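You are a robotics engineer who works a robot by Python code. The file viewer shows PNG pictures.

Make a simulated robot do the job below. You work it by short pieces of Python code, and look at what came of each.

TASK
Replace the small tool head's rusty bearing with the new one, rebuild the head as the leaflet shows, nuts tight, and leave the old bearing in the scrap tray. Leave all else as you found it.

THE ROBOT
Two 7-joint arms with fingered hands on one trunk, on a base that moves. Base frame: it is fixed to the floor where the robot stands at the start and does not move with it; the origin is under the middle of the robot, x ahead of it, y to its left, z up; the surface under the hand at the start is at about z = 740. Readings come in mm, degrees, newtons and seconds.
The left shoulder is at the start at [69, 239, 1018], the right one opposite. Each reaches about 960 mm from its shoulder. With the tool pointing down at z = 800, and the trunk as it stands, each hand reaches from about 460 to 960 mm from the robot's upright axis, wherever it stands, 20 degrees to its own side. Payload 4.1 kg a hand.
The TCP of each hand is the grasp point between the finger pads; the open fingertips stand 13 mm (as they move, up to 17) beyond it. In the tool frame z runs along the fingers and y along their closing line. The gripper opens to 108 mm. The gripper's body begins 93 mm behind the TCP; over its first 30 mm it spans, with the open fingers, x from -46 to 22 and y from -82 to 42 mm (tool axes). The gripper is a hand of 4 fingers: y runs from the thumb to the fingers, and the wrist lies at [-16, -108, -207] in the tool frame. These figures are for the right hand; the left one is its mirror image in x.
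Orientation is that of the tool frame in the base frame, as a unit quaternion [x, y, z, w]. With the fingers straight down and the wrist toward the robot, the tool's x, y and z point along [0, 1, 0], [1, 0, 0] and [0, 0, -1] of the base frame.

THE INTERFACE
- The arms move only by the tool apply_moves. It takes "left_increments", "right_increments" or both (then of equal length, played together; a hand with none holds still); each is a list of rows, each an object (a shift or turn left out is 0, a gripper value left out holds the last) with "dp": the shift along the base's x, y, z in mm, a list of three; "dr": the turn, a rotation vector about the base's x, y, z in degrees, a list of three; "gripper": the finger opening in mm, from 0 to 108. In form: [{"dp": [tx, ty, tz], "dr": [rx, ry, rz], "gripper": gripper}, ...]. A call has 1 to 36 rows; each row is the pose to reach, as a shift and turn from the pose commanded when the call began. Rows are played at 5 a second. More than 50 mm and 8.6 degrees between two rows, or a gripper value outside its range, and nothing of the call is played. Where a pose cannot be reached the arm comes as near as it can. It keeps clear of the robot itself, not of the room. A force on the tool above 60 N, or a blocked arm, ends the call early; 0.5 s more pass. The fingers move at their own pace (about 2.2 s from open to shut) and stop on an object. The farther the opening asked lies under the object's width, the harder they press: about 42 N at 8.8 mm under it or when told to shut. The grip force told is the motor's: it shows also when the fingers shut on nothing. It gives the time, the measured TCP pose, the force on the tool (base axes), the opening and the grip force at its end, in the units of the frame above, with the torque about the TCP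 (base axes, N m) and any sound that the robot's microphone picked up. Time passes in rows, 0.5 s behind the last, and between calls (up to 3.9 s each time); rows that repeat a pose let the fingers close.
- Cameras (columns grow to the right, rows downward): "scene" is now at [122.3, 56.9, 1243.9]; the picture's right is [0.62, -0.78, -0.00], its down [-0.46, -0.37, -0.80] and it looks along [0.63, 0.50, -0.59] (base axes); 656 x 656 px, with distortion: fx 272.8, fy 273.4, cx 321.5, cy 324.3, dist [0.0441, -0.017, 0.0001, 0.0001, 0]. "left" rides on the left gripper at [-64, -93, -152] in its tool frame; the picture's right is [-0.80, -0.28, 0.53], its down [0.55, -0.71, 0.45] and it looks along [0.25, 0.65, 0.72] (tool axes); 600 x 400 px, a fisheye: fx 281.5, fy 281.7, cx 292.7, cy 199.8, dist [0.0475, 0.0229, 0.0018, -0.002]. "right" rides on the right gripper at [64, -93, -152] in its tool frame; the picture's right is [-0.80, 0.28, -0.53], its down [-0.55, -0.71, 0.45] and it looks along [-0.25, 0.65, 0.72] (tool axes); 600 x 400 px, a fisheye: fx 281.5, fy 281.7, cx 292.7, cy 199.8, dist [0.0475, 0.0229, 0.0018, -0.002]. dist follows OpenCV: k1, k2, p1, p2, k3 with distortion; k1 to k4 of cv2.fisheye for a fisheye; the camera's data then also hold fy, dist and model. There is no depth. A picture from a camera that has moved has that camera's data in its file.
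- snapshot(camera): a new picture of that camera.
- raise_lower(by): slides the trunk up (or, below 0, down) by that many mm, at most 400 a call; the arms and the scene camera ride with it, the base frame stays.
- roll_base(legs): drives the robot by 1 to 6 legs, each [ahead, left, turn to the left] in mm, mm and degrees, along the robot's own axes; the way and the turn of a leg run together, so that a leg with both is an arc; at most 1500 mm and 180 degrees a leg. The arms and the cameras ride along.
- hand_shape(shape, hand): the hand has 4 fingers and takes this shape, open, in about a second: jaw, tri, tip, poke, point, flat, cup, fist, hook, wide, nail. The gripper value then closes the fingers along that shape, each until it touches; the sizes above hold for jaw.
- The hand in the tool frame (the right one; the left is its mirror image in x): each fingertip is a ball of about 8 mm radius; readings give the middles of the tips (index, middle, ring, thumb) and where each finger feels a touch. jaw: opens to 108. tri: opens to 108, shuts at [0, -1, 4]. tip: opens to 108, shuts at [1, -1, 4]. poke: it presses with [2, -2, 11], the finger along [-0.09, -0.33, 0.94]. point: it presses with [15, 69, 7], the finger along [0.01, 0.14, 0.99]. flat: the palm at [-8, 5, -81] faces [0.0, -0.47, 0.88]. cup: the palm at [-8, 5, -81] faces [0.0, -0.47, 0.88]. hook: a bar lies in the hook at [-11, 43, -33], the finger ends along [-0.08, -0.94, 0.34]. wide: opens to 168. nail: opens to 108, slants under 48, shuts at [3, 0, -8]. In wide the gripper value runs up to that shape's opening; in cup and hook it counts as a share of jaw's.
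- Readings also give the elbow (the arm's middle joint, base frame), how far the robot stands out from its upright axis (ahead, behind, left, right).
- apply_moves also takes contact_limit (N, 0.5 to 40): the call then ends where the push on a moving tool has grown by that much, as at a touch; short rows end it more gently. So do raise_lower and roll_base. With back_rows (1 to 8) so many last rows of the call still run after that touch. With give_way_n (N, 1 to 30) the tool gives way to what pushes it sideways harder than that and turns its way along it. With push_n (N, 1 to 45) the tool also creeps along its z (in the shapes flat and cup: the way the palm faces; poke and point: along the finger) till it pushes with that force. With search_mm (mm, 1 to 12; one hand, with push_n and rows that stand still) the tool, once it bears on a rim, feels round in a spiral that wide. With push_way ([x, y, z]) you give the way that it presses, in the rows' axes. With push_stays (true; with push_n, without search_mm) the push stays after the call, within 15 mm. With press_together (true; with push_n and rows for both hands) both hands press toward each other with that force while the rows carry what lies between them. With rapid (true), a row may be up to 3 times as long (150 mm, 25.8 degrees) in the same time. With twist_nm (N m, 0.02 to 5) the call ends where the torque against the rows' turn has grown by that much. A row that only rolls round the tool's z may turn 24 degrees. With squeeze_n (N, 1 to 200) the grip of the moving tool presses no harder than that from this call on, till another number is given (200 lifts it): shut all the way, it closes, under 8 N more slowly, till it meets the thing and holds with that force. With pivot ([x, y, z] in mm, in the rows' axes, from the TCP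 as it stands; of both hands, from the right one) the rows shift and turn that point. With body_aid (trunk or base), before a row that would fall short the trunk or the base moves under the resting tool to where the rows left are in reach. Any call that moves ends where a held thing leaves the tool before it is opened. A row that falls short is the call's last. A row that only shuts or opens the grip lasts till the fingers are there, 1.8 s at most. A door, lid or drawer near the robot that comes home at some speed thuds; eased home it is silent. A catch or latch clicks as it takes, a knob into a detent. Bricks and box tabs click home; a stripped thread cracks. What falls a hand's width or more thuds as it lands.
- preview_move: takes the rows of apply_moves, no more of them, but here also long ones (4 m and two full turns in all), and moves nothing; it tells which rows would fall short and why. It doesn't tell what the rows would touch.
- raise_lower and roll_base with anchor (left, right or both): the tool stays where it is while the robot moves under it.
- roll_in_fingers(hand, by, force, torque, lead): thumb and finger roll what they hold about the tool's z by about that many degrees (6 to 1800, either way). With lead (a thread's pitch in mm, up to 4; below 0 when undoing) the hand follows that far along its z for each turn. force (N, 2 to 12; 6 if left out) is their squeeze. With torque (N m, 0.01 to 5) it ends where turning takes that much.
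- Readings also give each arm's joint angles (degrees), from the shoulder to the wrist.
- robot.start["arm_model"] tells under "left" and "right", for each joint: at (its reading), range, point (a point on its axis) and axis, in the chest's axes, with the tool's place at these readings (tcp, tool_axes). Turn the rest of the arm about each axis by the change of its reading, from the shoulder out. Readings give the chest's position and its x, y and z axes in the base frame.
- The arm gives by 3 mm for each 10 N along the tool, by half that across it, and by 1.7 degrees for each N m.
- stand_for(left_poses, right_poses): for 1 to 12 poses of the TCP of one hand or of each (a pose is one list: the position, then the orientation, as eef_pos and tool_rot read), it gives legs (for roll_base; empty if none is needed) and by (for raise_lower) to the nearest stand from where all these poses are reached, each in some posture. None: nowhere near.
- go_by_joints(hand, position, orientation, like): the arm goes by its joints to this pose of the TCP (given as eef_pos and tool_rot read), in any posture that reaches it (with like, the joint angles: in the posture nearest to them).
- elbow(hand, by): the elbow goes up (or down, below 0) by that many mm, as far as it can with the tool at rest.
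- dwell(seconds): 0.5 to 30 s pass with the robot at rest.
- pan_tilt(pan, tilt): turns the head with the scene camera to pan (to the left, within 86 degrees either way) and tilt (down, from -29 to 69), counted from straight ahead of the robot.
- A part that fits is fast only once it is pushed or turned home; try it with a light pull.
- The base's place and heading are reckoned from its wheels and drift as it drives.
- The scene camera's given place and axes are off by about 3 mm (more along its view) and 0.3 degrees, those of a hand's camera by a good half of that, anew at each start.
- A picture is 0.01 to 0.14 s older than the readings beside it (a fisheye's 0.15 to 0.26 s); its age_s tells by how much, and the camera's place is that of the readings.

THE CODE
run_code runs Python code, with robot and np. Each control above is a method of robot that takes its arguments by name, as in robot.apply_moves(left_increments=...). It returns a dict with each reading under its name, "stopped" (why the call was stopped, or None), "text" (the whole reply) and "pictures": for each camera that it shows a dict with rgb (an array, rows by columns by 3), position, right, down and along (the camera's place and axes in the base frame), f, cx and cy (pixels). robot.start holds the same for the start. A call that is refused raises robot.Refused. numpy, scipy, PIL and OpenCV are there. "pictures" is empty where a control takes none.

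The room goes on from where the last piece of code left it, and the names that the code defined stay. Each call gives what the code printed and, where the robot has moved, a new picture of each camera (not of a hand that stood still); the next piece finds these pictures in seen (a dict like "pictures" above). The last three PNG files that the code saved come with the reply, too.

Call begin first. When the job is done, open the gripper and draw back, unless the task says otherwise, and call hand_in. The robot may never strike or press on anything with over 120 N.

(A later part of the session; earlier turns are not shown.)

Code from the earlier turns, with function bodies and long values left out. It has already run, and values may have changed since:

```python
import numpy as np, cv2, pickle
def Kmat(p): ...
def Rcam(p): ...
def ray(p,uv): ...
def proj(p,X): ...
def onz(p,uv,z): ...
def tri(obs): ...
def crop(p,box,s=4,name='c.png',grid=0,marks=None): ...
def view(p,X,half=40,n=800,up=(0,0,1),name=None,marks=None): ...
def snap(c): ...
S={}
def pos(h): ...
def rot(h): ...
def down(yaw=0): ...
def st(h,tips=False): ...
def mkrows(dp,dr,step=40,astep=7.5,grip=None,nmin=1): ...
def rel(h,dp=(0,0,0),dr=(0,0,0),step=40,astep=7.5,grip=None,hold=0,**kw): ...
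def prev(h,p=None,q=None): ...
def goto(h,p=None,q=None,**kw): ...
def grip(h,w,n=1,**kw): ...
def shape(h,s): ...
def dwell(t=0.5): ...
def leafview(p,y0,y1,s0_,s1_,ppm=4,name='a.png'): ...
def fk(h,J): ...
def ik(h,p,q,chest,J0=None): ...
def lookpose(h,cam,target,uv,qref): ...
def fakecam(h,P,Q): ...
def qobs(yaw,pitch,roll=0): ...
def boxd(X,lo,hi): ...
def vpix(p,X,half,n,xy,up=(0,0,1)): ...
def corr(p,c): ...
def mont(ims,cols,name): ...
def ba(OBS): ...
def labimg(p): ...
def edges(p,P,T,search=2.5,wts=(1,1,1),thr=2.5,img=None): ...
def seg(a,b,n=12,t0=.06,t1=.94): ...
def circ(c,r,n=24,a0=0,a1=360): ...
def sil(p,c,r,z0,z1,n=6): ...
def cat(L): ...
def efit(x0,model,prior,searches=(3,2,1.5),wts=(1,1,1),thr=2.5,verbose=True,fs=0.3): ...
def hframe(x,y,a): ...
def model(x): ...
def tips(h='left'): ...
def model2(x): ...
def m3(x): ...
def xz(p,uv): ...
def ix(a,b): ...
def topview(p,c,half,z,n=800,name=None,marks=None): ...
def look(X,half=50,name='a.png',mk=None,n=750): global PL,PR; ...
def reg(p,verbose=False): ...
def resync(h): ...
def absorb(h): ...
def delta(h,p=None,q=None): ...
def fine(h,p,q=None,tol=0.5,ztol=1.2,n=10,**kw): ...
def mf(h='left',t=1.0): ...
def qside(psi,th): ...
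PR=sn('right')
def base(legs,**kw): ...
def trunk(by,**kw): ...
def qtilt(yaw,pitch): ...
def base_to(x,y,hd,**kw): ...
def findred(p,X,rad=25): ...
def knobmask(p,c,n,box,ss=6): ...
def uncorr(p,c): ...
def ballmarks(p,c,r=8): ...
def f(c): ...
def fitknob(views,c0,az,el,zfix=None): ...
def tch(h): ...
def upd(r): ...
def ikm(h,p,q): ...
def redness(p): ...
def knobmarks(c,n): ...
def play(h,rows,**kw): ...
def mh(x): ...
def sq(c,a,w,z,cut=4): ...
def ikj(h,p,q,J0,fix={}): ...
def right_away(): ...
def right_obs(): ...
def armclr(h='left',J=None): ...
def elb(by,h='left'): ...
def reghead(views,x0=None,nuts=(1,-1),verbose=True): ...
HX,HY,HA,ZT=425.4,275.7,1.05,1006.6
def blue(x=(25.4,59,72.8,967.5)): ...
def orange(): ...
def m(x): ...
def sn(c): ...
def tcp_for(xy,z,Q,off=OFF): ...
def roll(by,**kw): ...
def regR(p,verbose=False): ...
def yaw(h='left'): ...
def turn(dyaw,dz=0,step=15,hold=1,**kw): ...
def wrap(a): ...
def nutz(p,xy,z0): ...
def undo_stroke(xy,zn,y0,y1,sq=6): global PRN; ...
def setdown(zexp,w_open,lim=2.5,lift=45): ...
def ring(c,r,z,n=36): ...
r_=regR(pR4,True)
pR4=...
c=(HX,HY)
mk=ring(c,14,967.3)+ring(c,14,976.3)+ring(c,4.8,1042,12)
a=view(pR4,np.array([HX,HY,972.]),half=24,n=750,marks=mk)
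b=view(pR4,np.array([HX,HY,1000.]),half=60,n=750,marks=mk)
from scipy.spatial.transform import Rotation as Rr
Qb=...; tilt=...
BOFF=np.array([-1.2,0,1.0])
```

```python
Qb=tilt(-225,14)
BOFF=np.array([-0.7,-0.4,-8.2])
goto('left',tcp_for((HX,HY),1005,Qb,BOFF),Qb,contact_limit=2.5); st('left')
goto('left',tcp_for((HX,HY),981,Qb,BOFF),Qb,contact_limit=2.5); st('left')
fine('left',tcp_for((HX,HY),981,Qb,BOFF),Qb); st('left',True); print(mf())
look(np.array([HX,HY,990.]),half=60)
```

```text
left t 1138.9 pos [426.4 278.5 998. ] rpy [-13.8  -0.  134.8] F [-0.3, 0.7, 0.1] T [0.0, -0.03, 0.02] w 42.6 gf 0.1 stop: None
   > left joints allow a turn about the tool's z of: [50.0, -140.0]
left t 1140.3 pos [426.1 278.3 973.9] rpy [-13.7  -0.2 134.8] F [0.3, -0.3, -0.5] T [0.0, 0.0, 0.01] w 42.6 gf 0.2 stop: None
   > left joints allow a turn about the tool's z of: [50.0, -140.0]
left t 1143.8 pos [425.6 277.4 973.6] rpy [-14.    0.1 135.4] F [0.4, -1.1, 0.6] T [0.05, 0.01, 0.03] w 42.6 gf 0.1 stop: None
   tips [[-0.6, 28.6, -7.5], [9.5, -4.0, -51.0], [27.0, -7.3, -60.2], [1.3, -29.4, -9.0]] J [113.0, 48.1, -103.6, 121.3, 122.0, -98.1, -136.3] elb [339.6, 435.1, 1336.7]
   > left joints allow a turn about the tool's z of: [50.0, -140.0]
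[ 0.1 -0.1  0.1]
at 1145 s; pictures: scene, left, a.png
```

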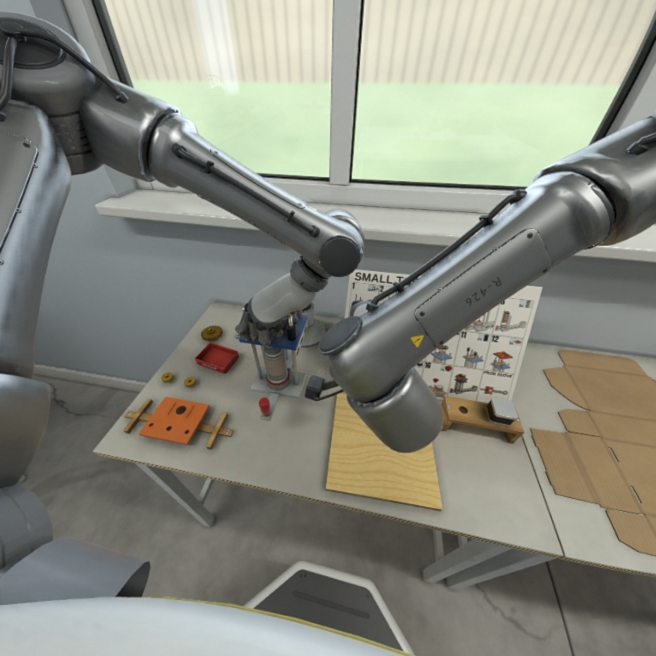

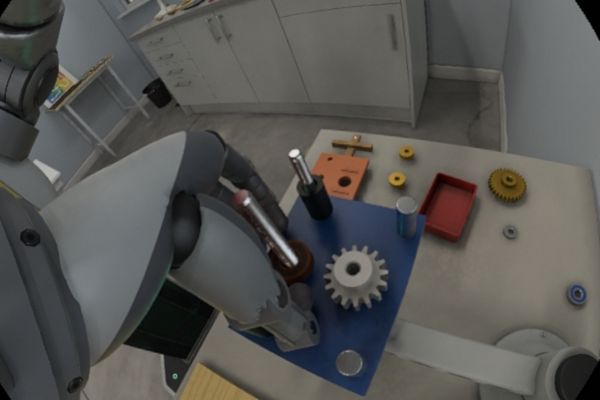

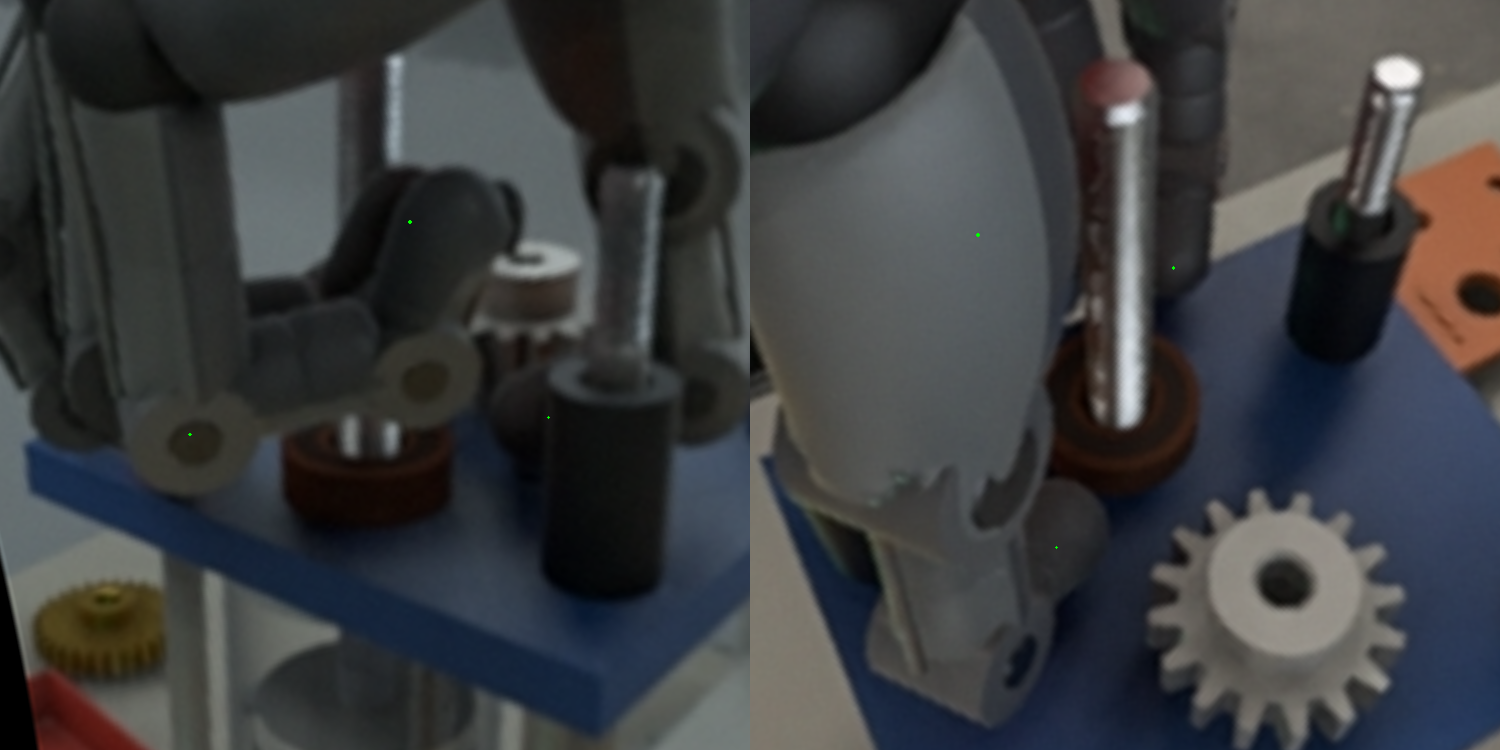

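```python
play('left',[{'dp':[0,0,0]}]*12,push_n=3,push_way=[0,0,-1]); st('left',True)
play('left',[{'gripper':0}]*6,push_n=3,push_way=[0,0,-1],squeeze_n=5); st('left',True)
OB_G=(pos('left').copy(),rot('left'))
play('left',[{'dp':[0,0,z]} for z in (3,8,16,16)]); st('left',True)
look(np.array([HX,HY,990.]),half=45)
```

```text
left t 1147.7 pos [426.5 277.1 970.7] rpy [-14.    0.1 135.4] F [0.3, 0.3, 2.4] T [-0.06, -0.01, 0.02] w 42.2 gf 0.0 stop: None
   tips [[-0.5, 28.2, -7.6], [9.5, -4.0, -51.0], [27.0, -7.3, -60.2], [1.3, -29.4, -9.0]] J [112.7, 47.9, -103.6, 121.1, 121.8, -98.0, -136.2] elb [338.5, 434.3, 1332.5]
   > left_mean force: [-0.04, 0.13, 2.47]
   > left_touch: [-, -, -, [6.4, -23.8, 0.1]]
   > right_mean force: [0.06, -0.14, -0.07]
   > left joints allow a turn about the tool's z of: [50.0, -140.0]
left t 1150.0 pos [426.2 277.3 970.2] rpy [-14.    0.1 135.4] F [-0.6, -0.1, 2.2] T [0.03, 0.01, -0.01] w 23.4 gf 5.0 stop: None
   tips [[-2.0, 19.2, -8.1], [8.8, -3.3, -62.1], [27.6, -5.6, -69.4], [-0.2, -19.5, -8.8]] J [112.6, 47.9, -103.7, 121.2, 121.7, -98.0, -136.2] elb [341.9, 433.6, 1333.0]
   > left_mean force: [-0.59, 0.0, 2.55]
   > left_touch: [[-0.7, 14.0, -4.8], -, -, [0.6, -12.9, -8.3]]
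   > right_mean force: [-0.04, 0.23, -0.47]
   > left joints allow a turn about the tool's z of: [50.0, -140.0]
left t 1151.3 pos [425.9 276.9 985. ] rpy [-14.    0.1 135.4] F [0.3, 0.0, -0.6] T [0.04, 0.0, -0.01] w 24.2 gf 3.4 stop: None
   tips [[-1.5, 19.7, -7.8], [8.6, -3.7, -59.0], [26.6, -6.2, -66.9], [-0.2, -19.5, -8.8]] J [113.8, 48.7, -102.7, 121.2, 123.1, -99.3, -136.5] elb [336.4, 436.4, 1340.5]
   > left_touch: [[-1.8, 14.0, -7.6], -, -, [1.5, -12.6, -8.9]]
   > left joints allow a turn about the tool's z of: [50.0, -140.0]
at 1151 s; pictures: scene, left, a.png
```

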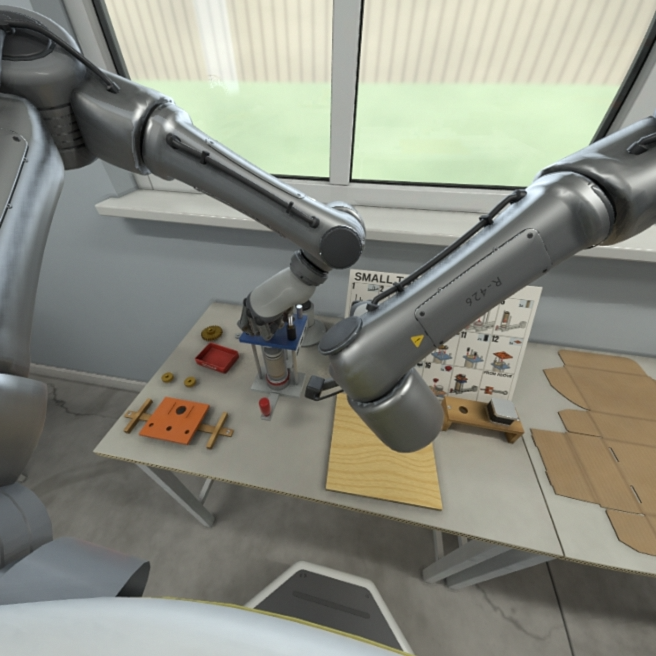

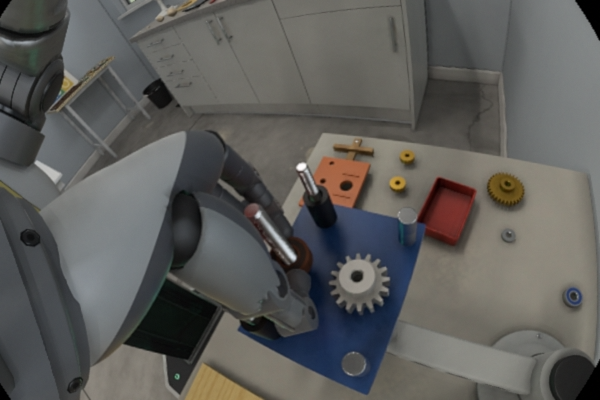

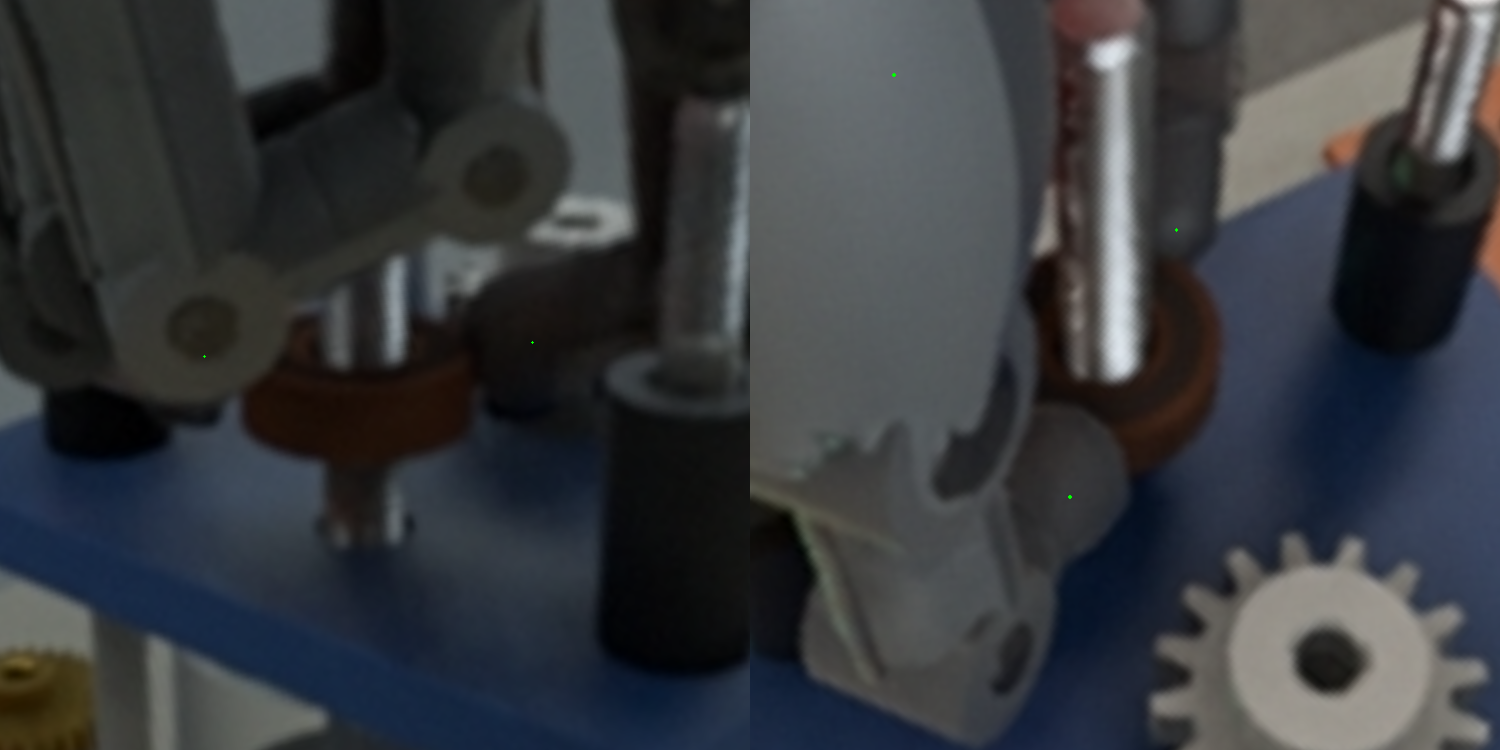

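```python
play('left',[{'dp':[0,0,z]} for z in (8,16,24,32,40,40)],contact_limit=3); st('left',True)
dwell(1.0); st('left',True)
look(np.array([HX,HY,1030.]),half=45)
```

```text
left t 1153.4 pos [ 425.3  277.3 1024.1] rpy [-14.    0.1 135.4] F [0.5, -0.2, -0.6] T [-0.01, -0.01, -0.01] w 23.8 gf 3.0 stop: None
   tips [[-1.7, 19.9, -7.0], [8.6, -3.7, -59.0], [27.1, -6.1, -66.3], [-0.2, -19.5, -8.8]] J [117.4, 50.3, -101.0, 120.0, 126.9, -102.6, -138.3] elb [321.9, 438.6, 1360.2]
   > left_touch: [[-2.3, 14.3, -7.4], -, -, [1.6, -12.9, -7.7]]
   > left joints allow a turn about the tool's z of: [50.0, -150.0]
left t 1154.4 pos [ 425.2  277.2 1024. ] rpy [-14.    0.1 135.4] F [0.8, 0.0, 0.5] T [-0.02, 0.01, 0.04] w 23.8 gf 3.6 stop: None
   tips [[-1.7, 19.9, -7.0], [8.6, -3.7, -59.0], [27.1, -6.1, -66.3], [-0.2, -19.5, -8.8]] J [117.4, 50.2, -101.1, 120.0, 126.9, -102.6, -138.3] elb [321.9, 438.6, 1360.2]
   > left_mean force: [0.12, -0.14, -0.16]
   > left_touch: [[-2.3, 14.2, -5.9], -, -, [1.2, -13.2, -9.0]]
   > right_mean force: [-0.15, 0.09, -0.01]
at 1154 s; pictures: scene, left, a.png
```

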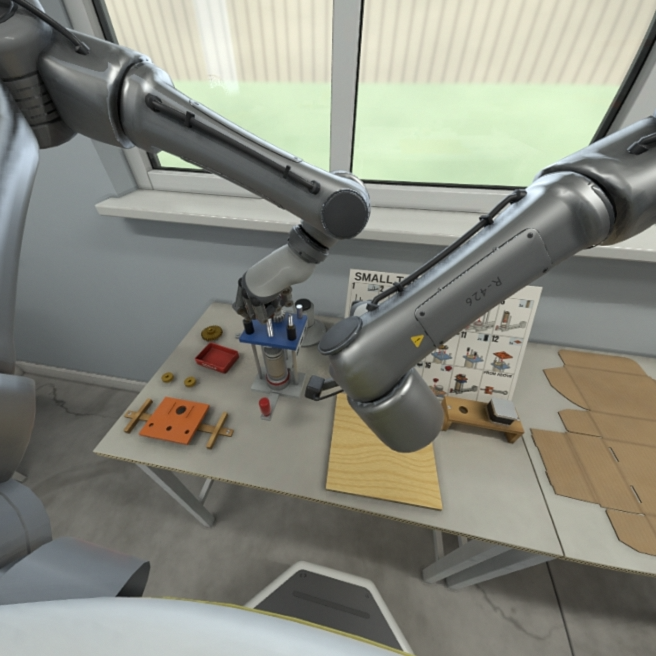

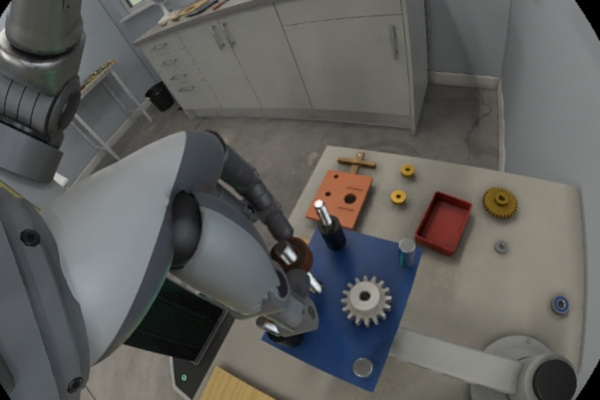

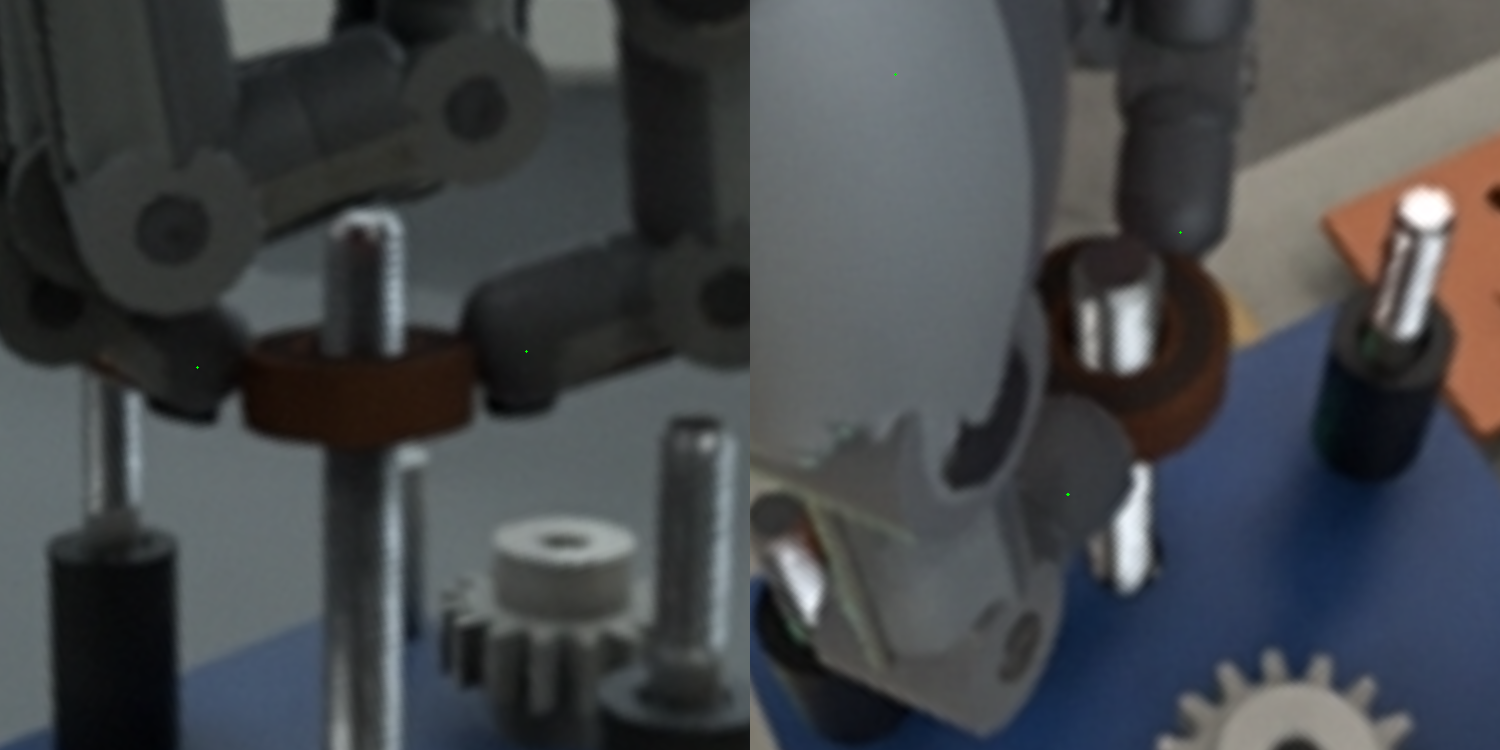

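```python
OB_UP=(pos('left').copy(),rot('left'),PL,PR)
print(prev('left',np.array([510,491,760.]),down(-235)))
play('left',[{'dp':[0,0,z]} for z in (8,16,26,40)])
goto('left',np.array([490,440,1050.]),down(-230)); print(tch('left'),S['left']['opening'] if 'left' in S and isinstance(S['left'],dict) and 'opening' in S['left'] else '')
goto('left',np.array([510,491,800.]),down(-235)); st('left',True)
pL=sn('left')
topview(pL,(510,491),70,762,name='a.png',marks=[(510,491,762)])
```

```text
left hand would fall short: row 8, 9 (row 8: joint 7 at its end (1 is at the shoulder); short by 15.0 mm and 1.0 degrees; another posture of the arm reaches the last pose; with body_aid the robot looks for a place from which the rows are in reach)
left fingertips at the last pose, as now bent (base frame): [[501.0, 509.0, 766.0], [505.0, 483.0, 818.0], [491.0, 471.0, 825.0], [522.0, 475.0, 768.0]]
   !! left hand out of reach, approached as far as the arm can: row 5 (row 5: joint 6, 7 at its end (1 is at the shoulder); short by 14.0 mm and 1.0 degrees)
[[-2.4, 13.0, -8.4], [0.9, -14.3, -8.7]] 
   !! left hand out of reach, approached as far as the arm can: row 3 (row 3: joint 6, 7 at its end (1 is at the shoulder); short by 12.0 mm and 1.0 degrees)
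left t 1158.4 pos [493.9 450.2 953.7] rpy [ -1.1  -0.1 128.8] F [0.1, 0.4, -0.2] T [0.02, -0.01, 0.01] w 22.5 gf 5.1 stop: None
   tips [[-2.7, 19.4, -8.6], [9.1, -4.0, -61.2], [27.2, -5.4, -69.2], [-0.2, -19.5, -8.8]] J [89.2, 67.6, -86.7, 109.3, 102.9, -114.8, -172.0] elb [288.9, 575.5, 1229.8]
   > left_touch: [[-1.1, 13.9, -7.8], -, -, [0.3, -13.2, -8.3]]
   > left hand out of reach, approached as far as the arm can: row 3 (row 3: joint 6, 7 at its end (1 is at the shoulder); short by 12.0 mm and 1.0 degrees)
   > left joints allow a turn about the tool's z of: [0.0, -340.0]
at 1158 s; pictures: scene, left, a.png
```

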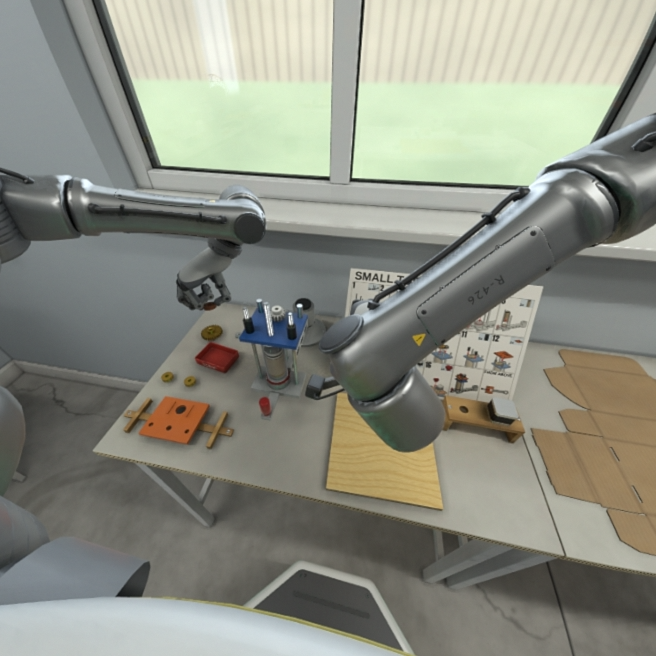

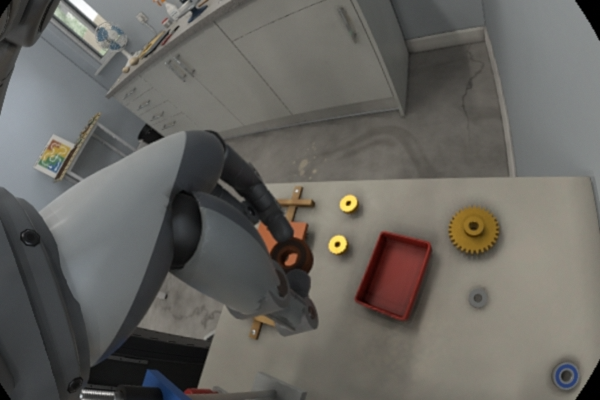

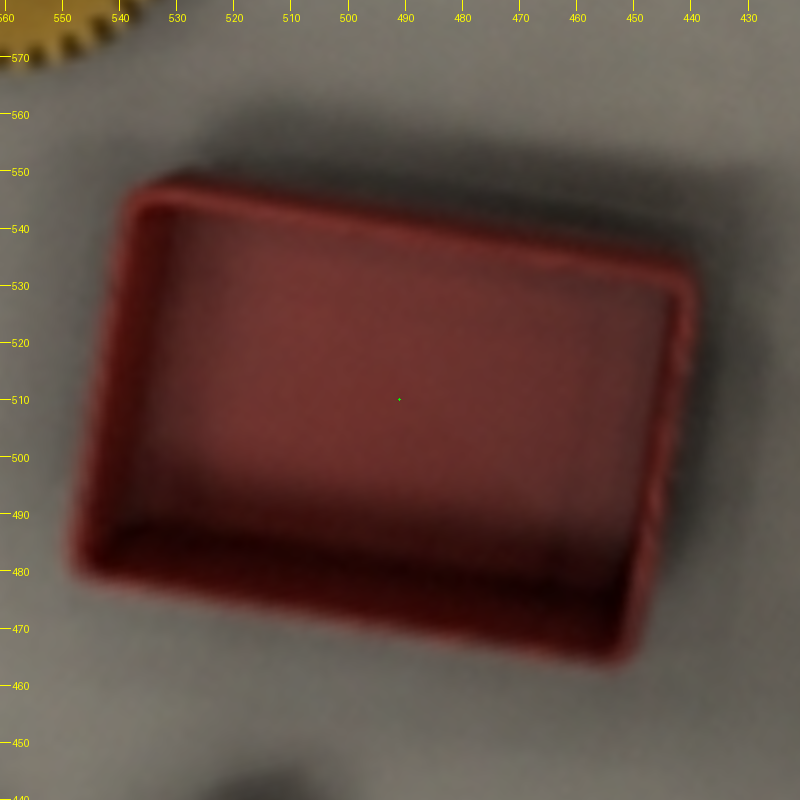

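```python
resync('left')
goto('left',np.array([506,493,900.]),down(-200)); print(tch('left'))
goto('left',np.array([506,493,800.]),down(-165)); st('left')
turn(66,step=22,hold=0); st('left')
goto('left',np.array([506,493,775.]),down(-99)); 
rel('left',(0,0,-32),step=4,contact_limit=2.5); st('left',True)
```

```text
[[-2.1, 12.9, -8.0], [1.3, -14.1, -8.2]]
left t 1161.3 pos [504.6 492.3 798.8] rpy [   0.1   -0.1 -165.2] F [0.1, 0.2, -0.5] T [0.01, 0.0, 0.02] w 22.5 gf 4.6 stop: None
   > left_touch: [[-1.9, 13.1, -8.6], -, -, [0.8, -13.8, -7.6]]
   > left joints allow a turn about the tool's z of: [50.0, -130.0]
left t 1162.4 pos [503.3 493.5 799.5] rpy [ -0.5   0.3 -99.2] F [0.2, -0.3, 0.5] T [0.02, -0.01, 0.01] w 22.5 gf 4.8 stop: None
   > left_touch: [[-2.1, 12.4, -8.3], -, -, [1.5, -14.1, -8.1]]
   > left joints allow a turn about the tool's z of: [120.0, -60.0]
left t 1164.8 pos [503.9 494.  755.5] rpy [ -0.1   0.1 -99.2] F [0.1, -0.4, 0.1] T [0.0, -0.01, -0.01] w 22.5 gf 4.8 stop: stopped in row 7 (left hand): the force on the tool changed by as much as was asked; the commanded pose now lies on the row's line, as far along as the tool got
   tips [[-2.7, 19.4, -8.6], [9.1, -4.0, -61.2], [27.2, -5.4, -69.2], [-0.2, -19.5, -8.8]] J [72.0, 72.7, -94.7, 82.1, 141.4, -60.6, -98.7] elb [253.8, 624.3, 1152.6]
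   > left_touch: [[-1.0, 13.1, -7.9], -, -, [1.5, -14.4, -8.1]]
   > left joints allow a turn about the tool's z of: [120.0, -60.0]
   > stopped in row 7 (left hand): the force on the tool changed by as much as was asked; the commanded pose now lies on the row's line, as far along as the tool got
at 1165 s; pictures: scene, left
```

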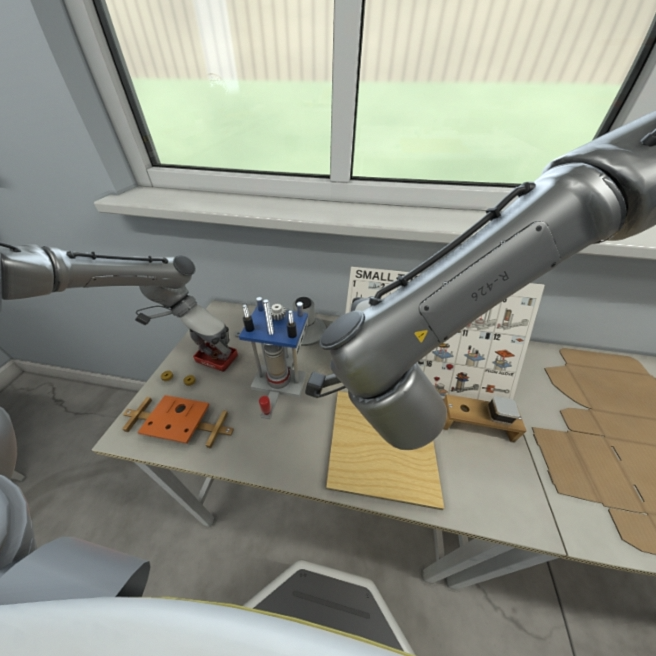

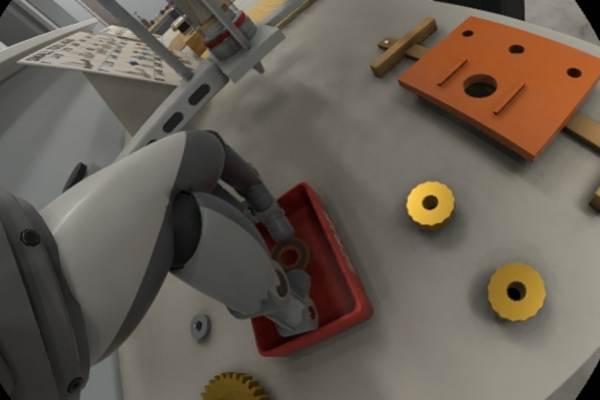

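```python
rel('left',(0,0,-12),step=1.5,contact_limit=2.5); st('left',True)
```

```text
left t 1166.4 pos [503.8 493.6 749.9] rpy [ -0.    0.1 -99.2] F [-0.3, 0.0, 0.5] T [-0.01, -0.01, -0.02] w 22.3 gf 5.4 stop: stopped in row 5 (left hand): the force on the tool changed by as much as was asked; the commanded pose now lies on the row's line, as far along as the tool got
   tips [[-2.4, 18.0, -7.6], [9.1, -4.0, -61.2], [27.2, -5.4, -69.2], [-0.2, -19.5, -8.8]] J [71.4, 72.4, -94.4, 81.8, 141.2, -60.6, -98.9] elb [252.9, 621.4, 1149.0]
   > left_touch: [[-2.1, 12.9, -7.1], -, -, [1.4, -14.1, -7.6]]
   > left joints allow a turn about the tool's z of: [120.0, -60.0]
   > stopped in row 5 (left hand): the force on the tool changed by as much as was asked; the commanded pose now lies on the row's line, as far along as the tool got
at 1166 s; pictures: scene, left
```

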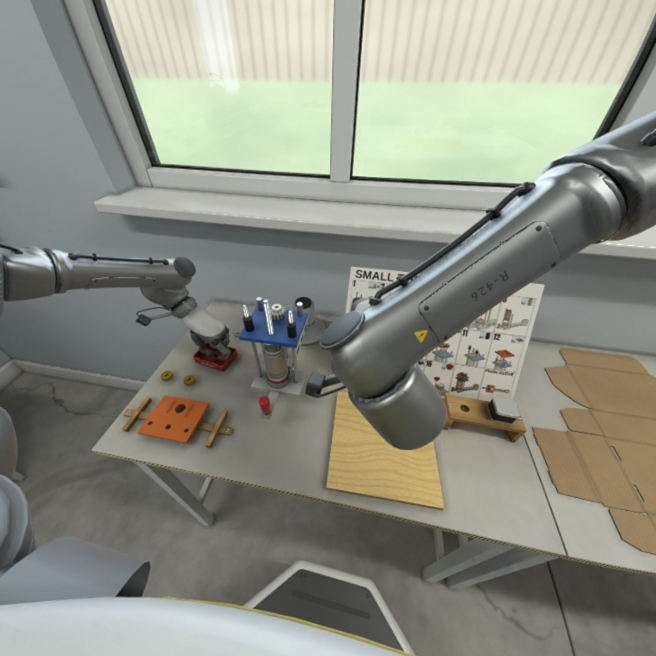

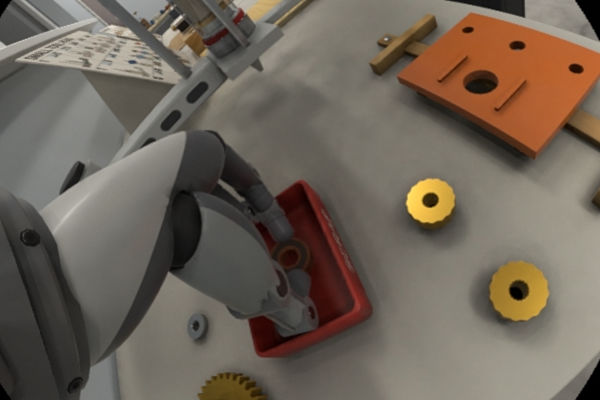

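```python
grip('left',35,n=3); st('left',True)
rel('left',(0,0,60),step=15); grip('left',42,n=1)
print(prev('left',np.array([650,430,830.]),down(-30)))
goto('left',np.array([540,490,850.]),down(-80)); st('left')
pL=sn('left')
a=topview(pL,(506,493),70,755,n=750); b=topview(pL,(721,401),40,748,n=750)
mont([a,b],2,'a.png')
```

```text
left t 1168.7 pos [505.  494.  752.2] rpy [  0.1   0.5 -99.4] F [-0.3, -0.2, 5.7] T [0.18, -0.03, -0.04] w 31.0 gf 0.0 stop: None
   tips [[-2.0, 21.4, -9.3], [9.0, -4.2, -53.4], [27.7, -8.2, -62.1], [0.6, -23.0, -9.7]] J [71.7, 72.5, -94.5, 82.0, 140.8, -60.4, -98.5] elb [253.3, 624.1, 1153.4]
   > left_mean force: [-0.3, 0.38, 5.15]
   > left_touch: [[0.6, 42.9, -13.5], -, -, [2.9, -49.7, -12.7]]
   > right_mean force: [0.03, -0.16, 0.04]
   > left joints allow a turn about the tool's z of: [120.0, -60.0]
every row is in reach
left fingertips at the last pose, as now bent (base frame): [[674.0, 415.0, 839.0], [652.0, 440.0, 882.0], [658.0, 457.0, 891.0], [626.0, 445.0, 840.0]]
left t 1171.8 pos [540.6 489.7 853. ] rpy [ -0.2   0.1 -80. ] F [0.5, 0.0, 0.5] T [0.02, -0.03, 0.0] w 41.3 gf 0.1 stop: None
   > left joints allow a turn about the tool's z of: [130.0, -40.0]
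at 1172 s; pictures: scene, left, a.png
```

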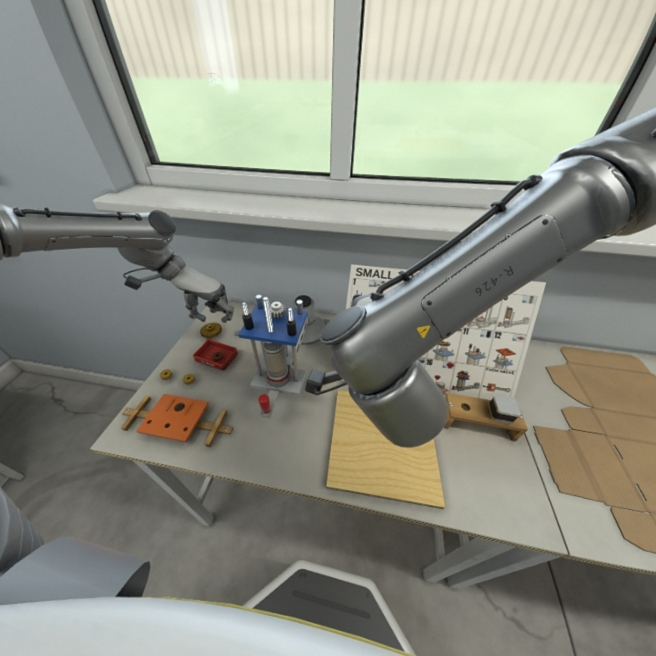

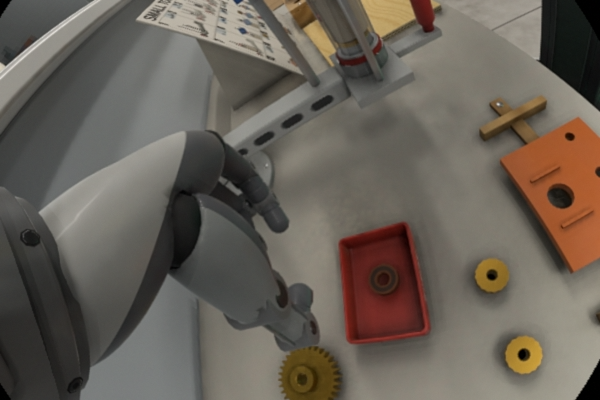

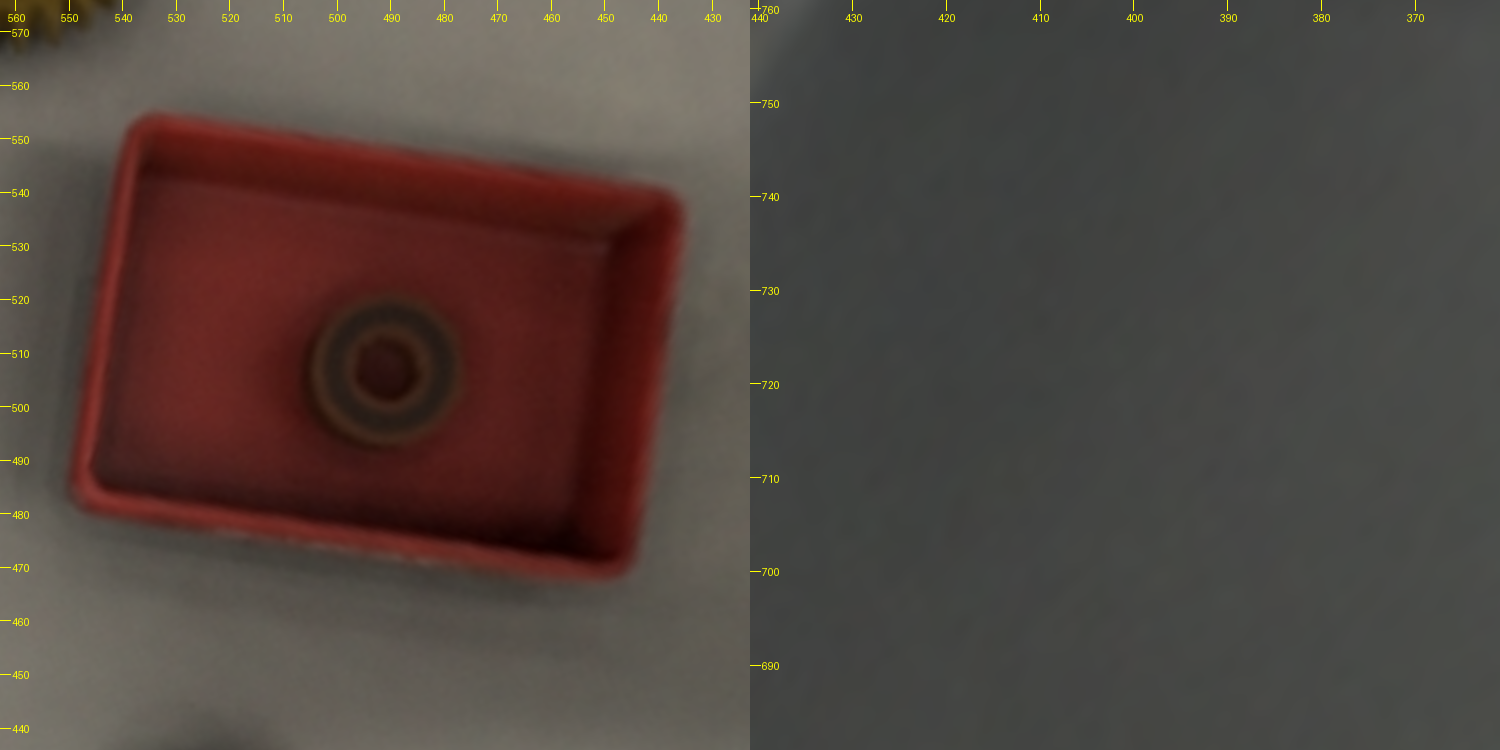

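```python
for yw in [-60,-40,-20,0,20,45,70]:
    Q=tilt(yw,14)
    r=prev('left',tcp_for((721,401),749,Q,BOFF),Q); print(yw, r.split('\n')[0][:260])
print(S.keys() if isinstance(S,dict) else type(S))
```

```text
-60 left hand would fall short: row 5, 6 (row 5: the arm is stretched; short by 5.0 mm and 0.0 degrees; no clear posture reaches the last pose from here; it does with the base 100.0 mm ahead and 0.0 to the left; it does with the tool turned by [15.0, -26.0, 0.0] d
-40 every row is in reach
-20 every row is in reach
0 every row is in reach
20 every row is in reach
45 every row is in reach
70 every row is in reach
dict_keys(['stopped', 'time_s', 'left_eef_pos', 'left_tool_rot', 'left_ft_force', 'left_mean force', 'left_wrist_torque', 'left_gripper_width', 'left_gripper_force', 'left_shape', 'left_fingertips', 'left_joint angles', 'left_elbow', 'right_eef_pos', 'right_tool_rot', 'right_ft_force', 'right_mean force', 'right_wrist_torque', 'right_gripper_width', 'right_gripper_force', 'right_shape', 'right_fingertips', 'right_joint angles', 'right_elbow', 'trunk travel left (down, up)', 'robot x, y, heading', 'stands out', 'chest position', 'chest axes', 'head pan, tilt', 'text', "right joints allow a turn about the tool's z of", "left joints allow a turn about the tool's z of", 'left hand out of reach, approached as far as the arm can', 'stopped in row 16 (left hand)', 'stopped in row 15 (left hand)', 'heard', 'stopped in row 4 (left hand)', 'stopped in row 9 (right hand)', 'stopped in row 6 (right hand)', 'right hand out of reach, approached as far as the arm can', 'stopped in row 9 (left hand)', 'fingers rolled', 'strokes', 'stopped in row 12 (left hand)', 'stopped in row 8 (left hand)', 'stopped in row 10 (left hand)', 'stopped in row 6 (left hand)', 'stopped in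 row 13 (left hand)', 'stopped in row 11 (left hand)', 'stopped in row 7 (left hand)', 'stopped in row 5 (left hand)'])
at 1172 s; pictures: scene
```

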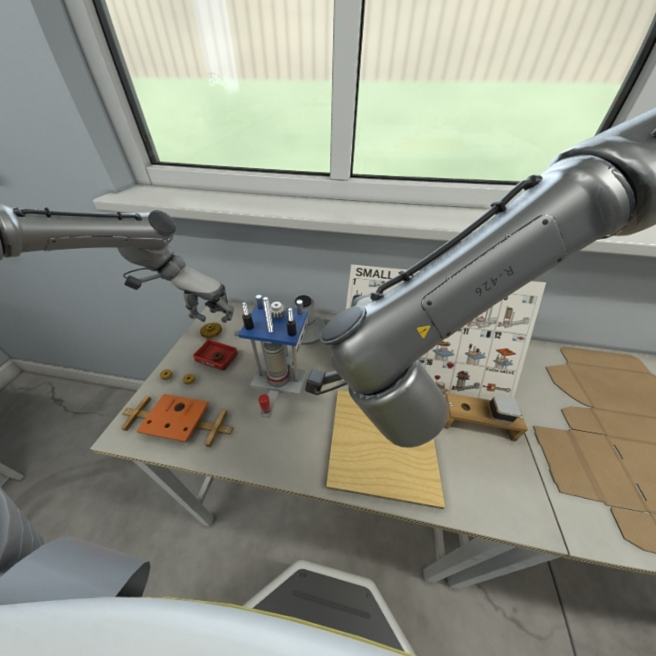

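```python
shape('left','poke')
goto('left',np.array([640,440,850.]),down(-20)); st('left',True); print(armclr())
N1=sn('left')
goto('left',np.array([670,420,810.]),down(-10)); st('left',True); print(armclr())
N2=sn('left')
a=topview(N1,(721,401),60,748,n=750); b=topview(N2,(721,401),60,748,n=750)
mont([a,b],2,'a.png')
```

```text
left t 1176.8 pos [639.8 439.6 851.8] rpy [ -0.4   0.  -20.2] F [0.2, -0.5, 0.1] T [-0.01, -0.01, -0.01] w 0.0 gf 0.1 stop: None
   tips [[-2.9, 0.2, 2.9], [8.9, -4.1, -50.3], [27.0, -6.4, -58.1], [-6.1, -3.2, -44.3]] J [68.2, 74.6, -81.5, 101.3, 69.0, -37.4, 33.8] elb [238.0, 631.3, 1146.4]
   > left joints allow a turn about the tool's z of: [100.0, -180.0]
159
left t 1177.7 pos [670.3 420.3 809.4] rpy [ -0.4   0.3 -10.1] F [0.5, 0.0, -1.0] T [0.01, 0.02, -0.01] w 0.0 gf 0.0 stop: None
   tips [[-2.9, 0.2, 2.9], [8.9, -4.1, -50.3], [27.0, -6.4, -58.1], [-6.1, -3.2, -44.3]] J [64.7, 66.4, -80.5, 95.1, 56.0, -41.2, 50.5] elb [269.8, 609.1, 1107.0]
   > left joints allow a turn about the tool's z of: [20.0, -140.0]
133
at 1178 s; pictures: scene, left, a.png
```

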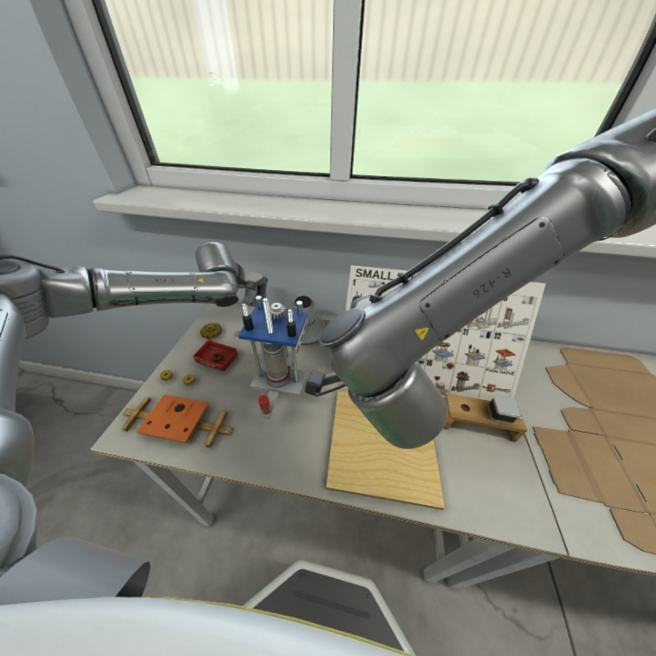

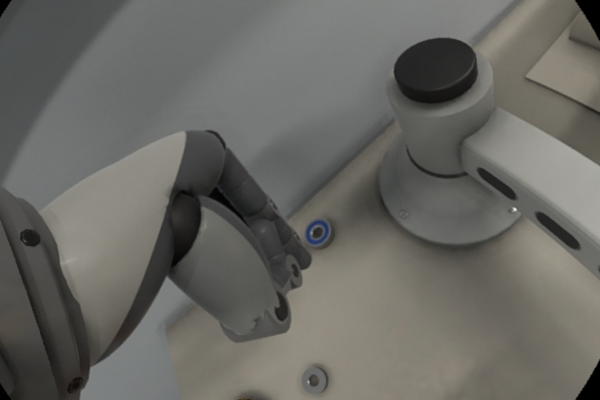

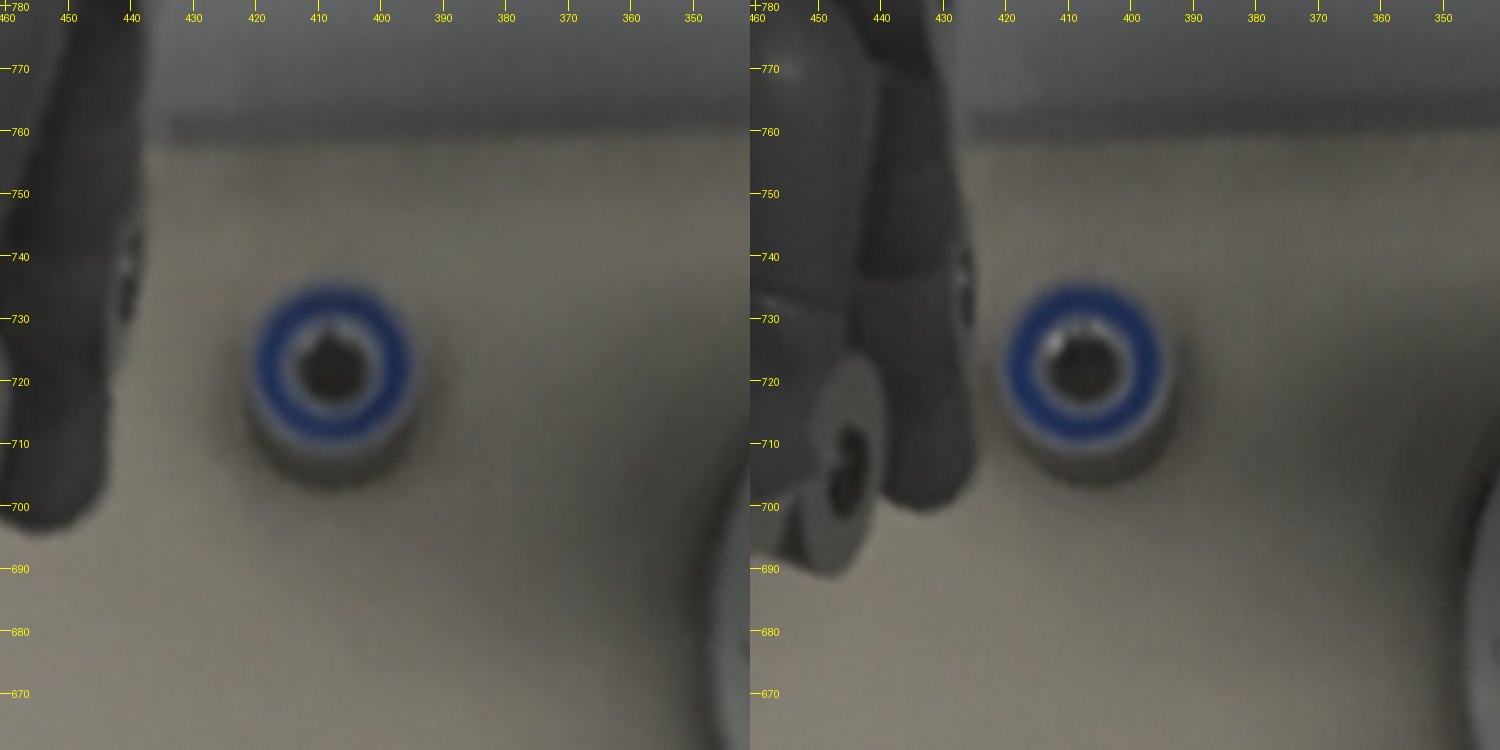

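```python
def lean(yw,th):
    Q=down(yw)*Rr.from_rotvec([np.radians(th),0,0])
    if Q.inv().apply([0,0,1])[1]*th<0: Q=down(yw)*Rr.from_rotvec([-np.radians(th),0,0])
    return Q
Qk=lean(-22,14); print(Qk.inv().apply([0,0,1]), Qk.apply([-16*-1,-108,-207]), Qk.apply([-64,-93,-152]))
KOFF=np.array([-2.9,0.2,2.9])
NB=np.array([722.7,407.6])
print(prev('left',tcp_for(NB,753,Qk,KOFF),Qk))
goto('left',tcp_for((690,415),790,Qk,KOFF),Qk)
goto('left',tcp_for(NB,768,Qk,KOFF),Qk,contact_limit=3); st('left')
fine('left',tcp_for(NB,764,Qk,KOFF),Qk); st('left',True); print(armclr())
N3=sn('left')
view(N3,np.array([*NB,750.]),half=35,name='a.png',marks=ring(NB,14,748)+[tips('left')[0]])
```

```text
[ 0.   0.2 -1. ] [-137.6   72.9  174.7] [-141.7  -11.8  125. ]
every row is in reach
left fingertips at the last pose, as now bent (base frame): [[723.0, 408.0, 754.0], [712.0, 425.0, 805.0], [714.0, 444.0, 812.0], [709.0, 410.0, 799.0]]
left t 1180.7 pos [723.  411.5 771.8] rpy [ -0.4 -13.9 -21.8] F [-0.4, -0.4, -0.9] T [-0.01, 0.0, 0.0] w 0.0 gf 0.1 stop: None
   > left joints allow a turn about the tool's z of: [0.0, -150.0]
left t 1185.5 pos [723.1 411.2 767.1] rpy [  0.1 -14.  -21.8] F [0.2, 0.1, -0.4] T [0.0, -0.01, 0.0] w 0.0 gf 0.2 stop: None
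   tips [[-2.9, 0.2, 2.9], [8.9, -4.1, -50.3], [27.0, -6.4, -58.1], [-6.1, -3.2, -44.3]] J [57.2, 60.1, -78.2, 82.0, 47.8, -18.1, 41.2] elb [274.7, 588.6, 1053.0]
   > left joints allow a turn about the tool's z of: [10.0, -150.0]
164
at 1186 s; pictures: scene, left, a.png
```

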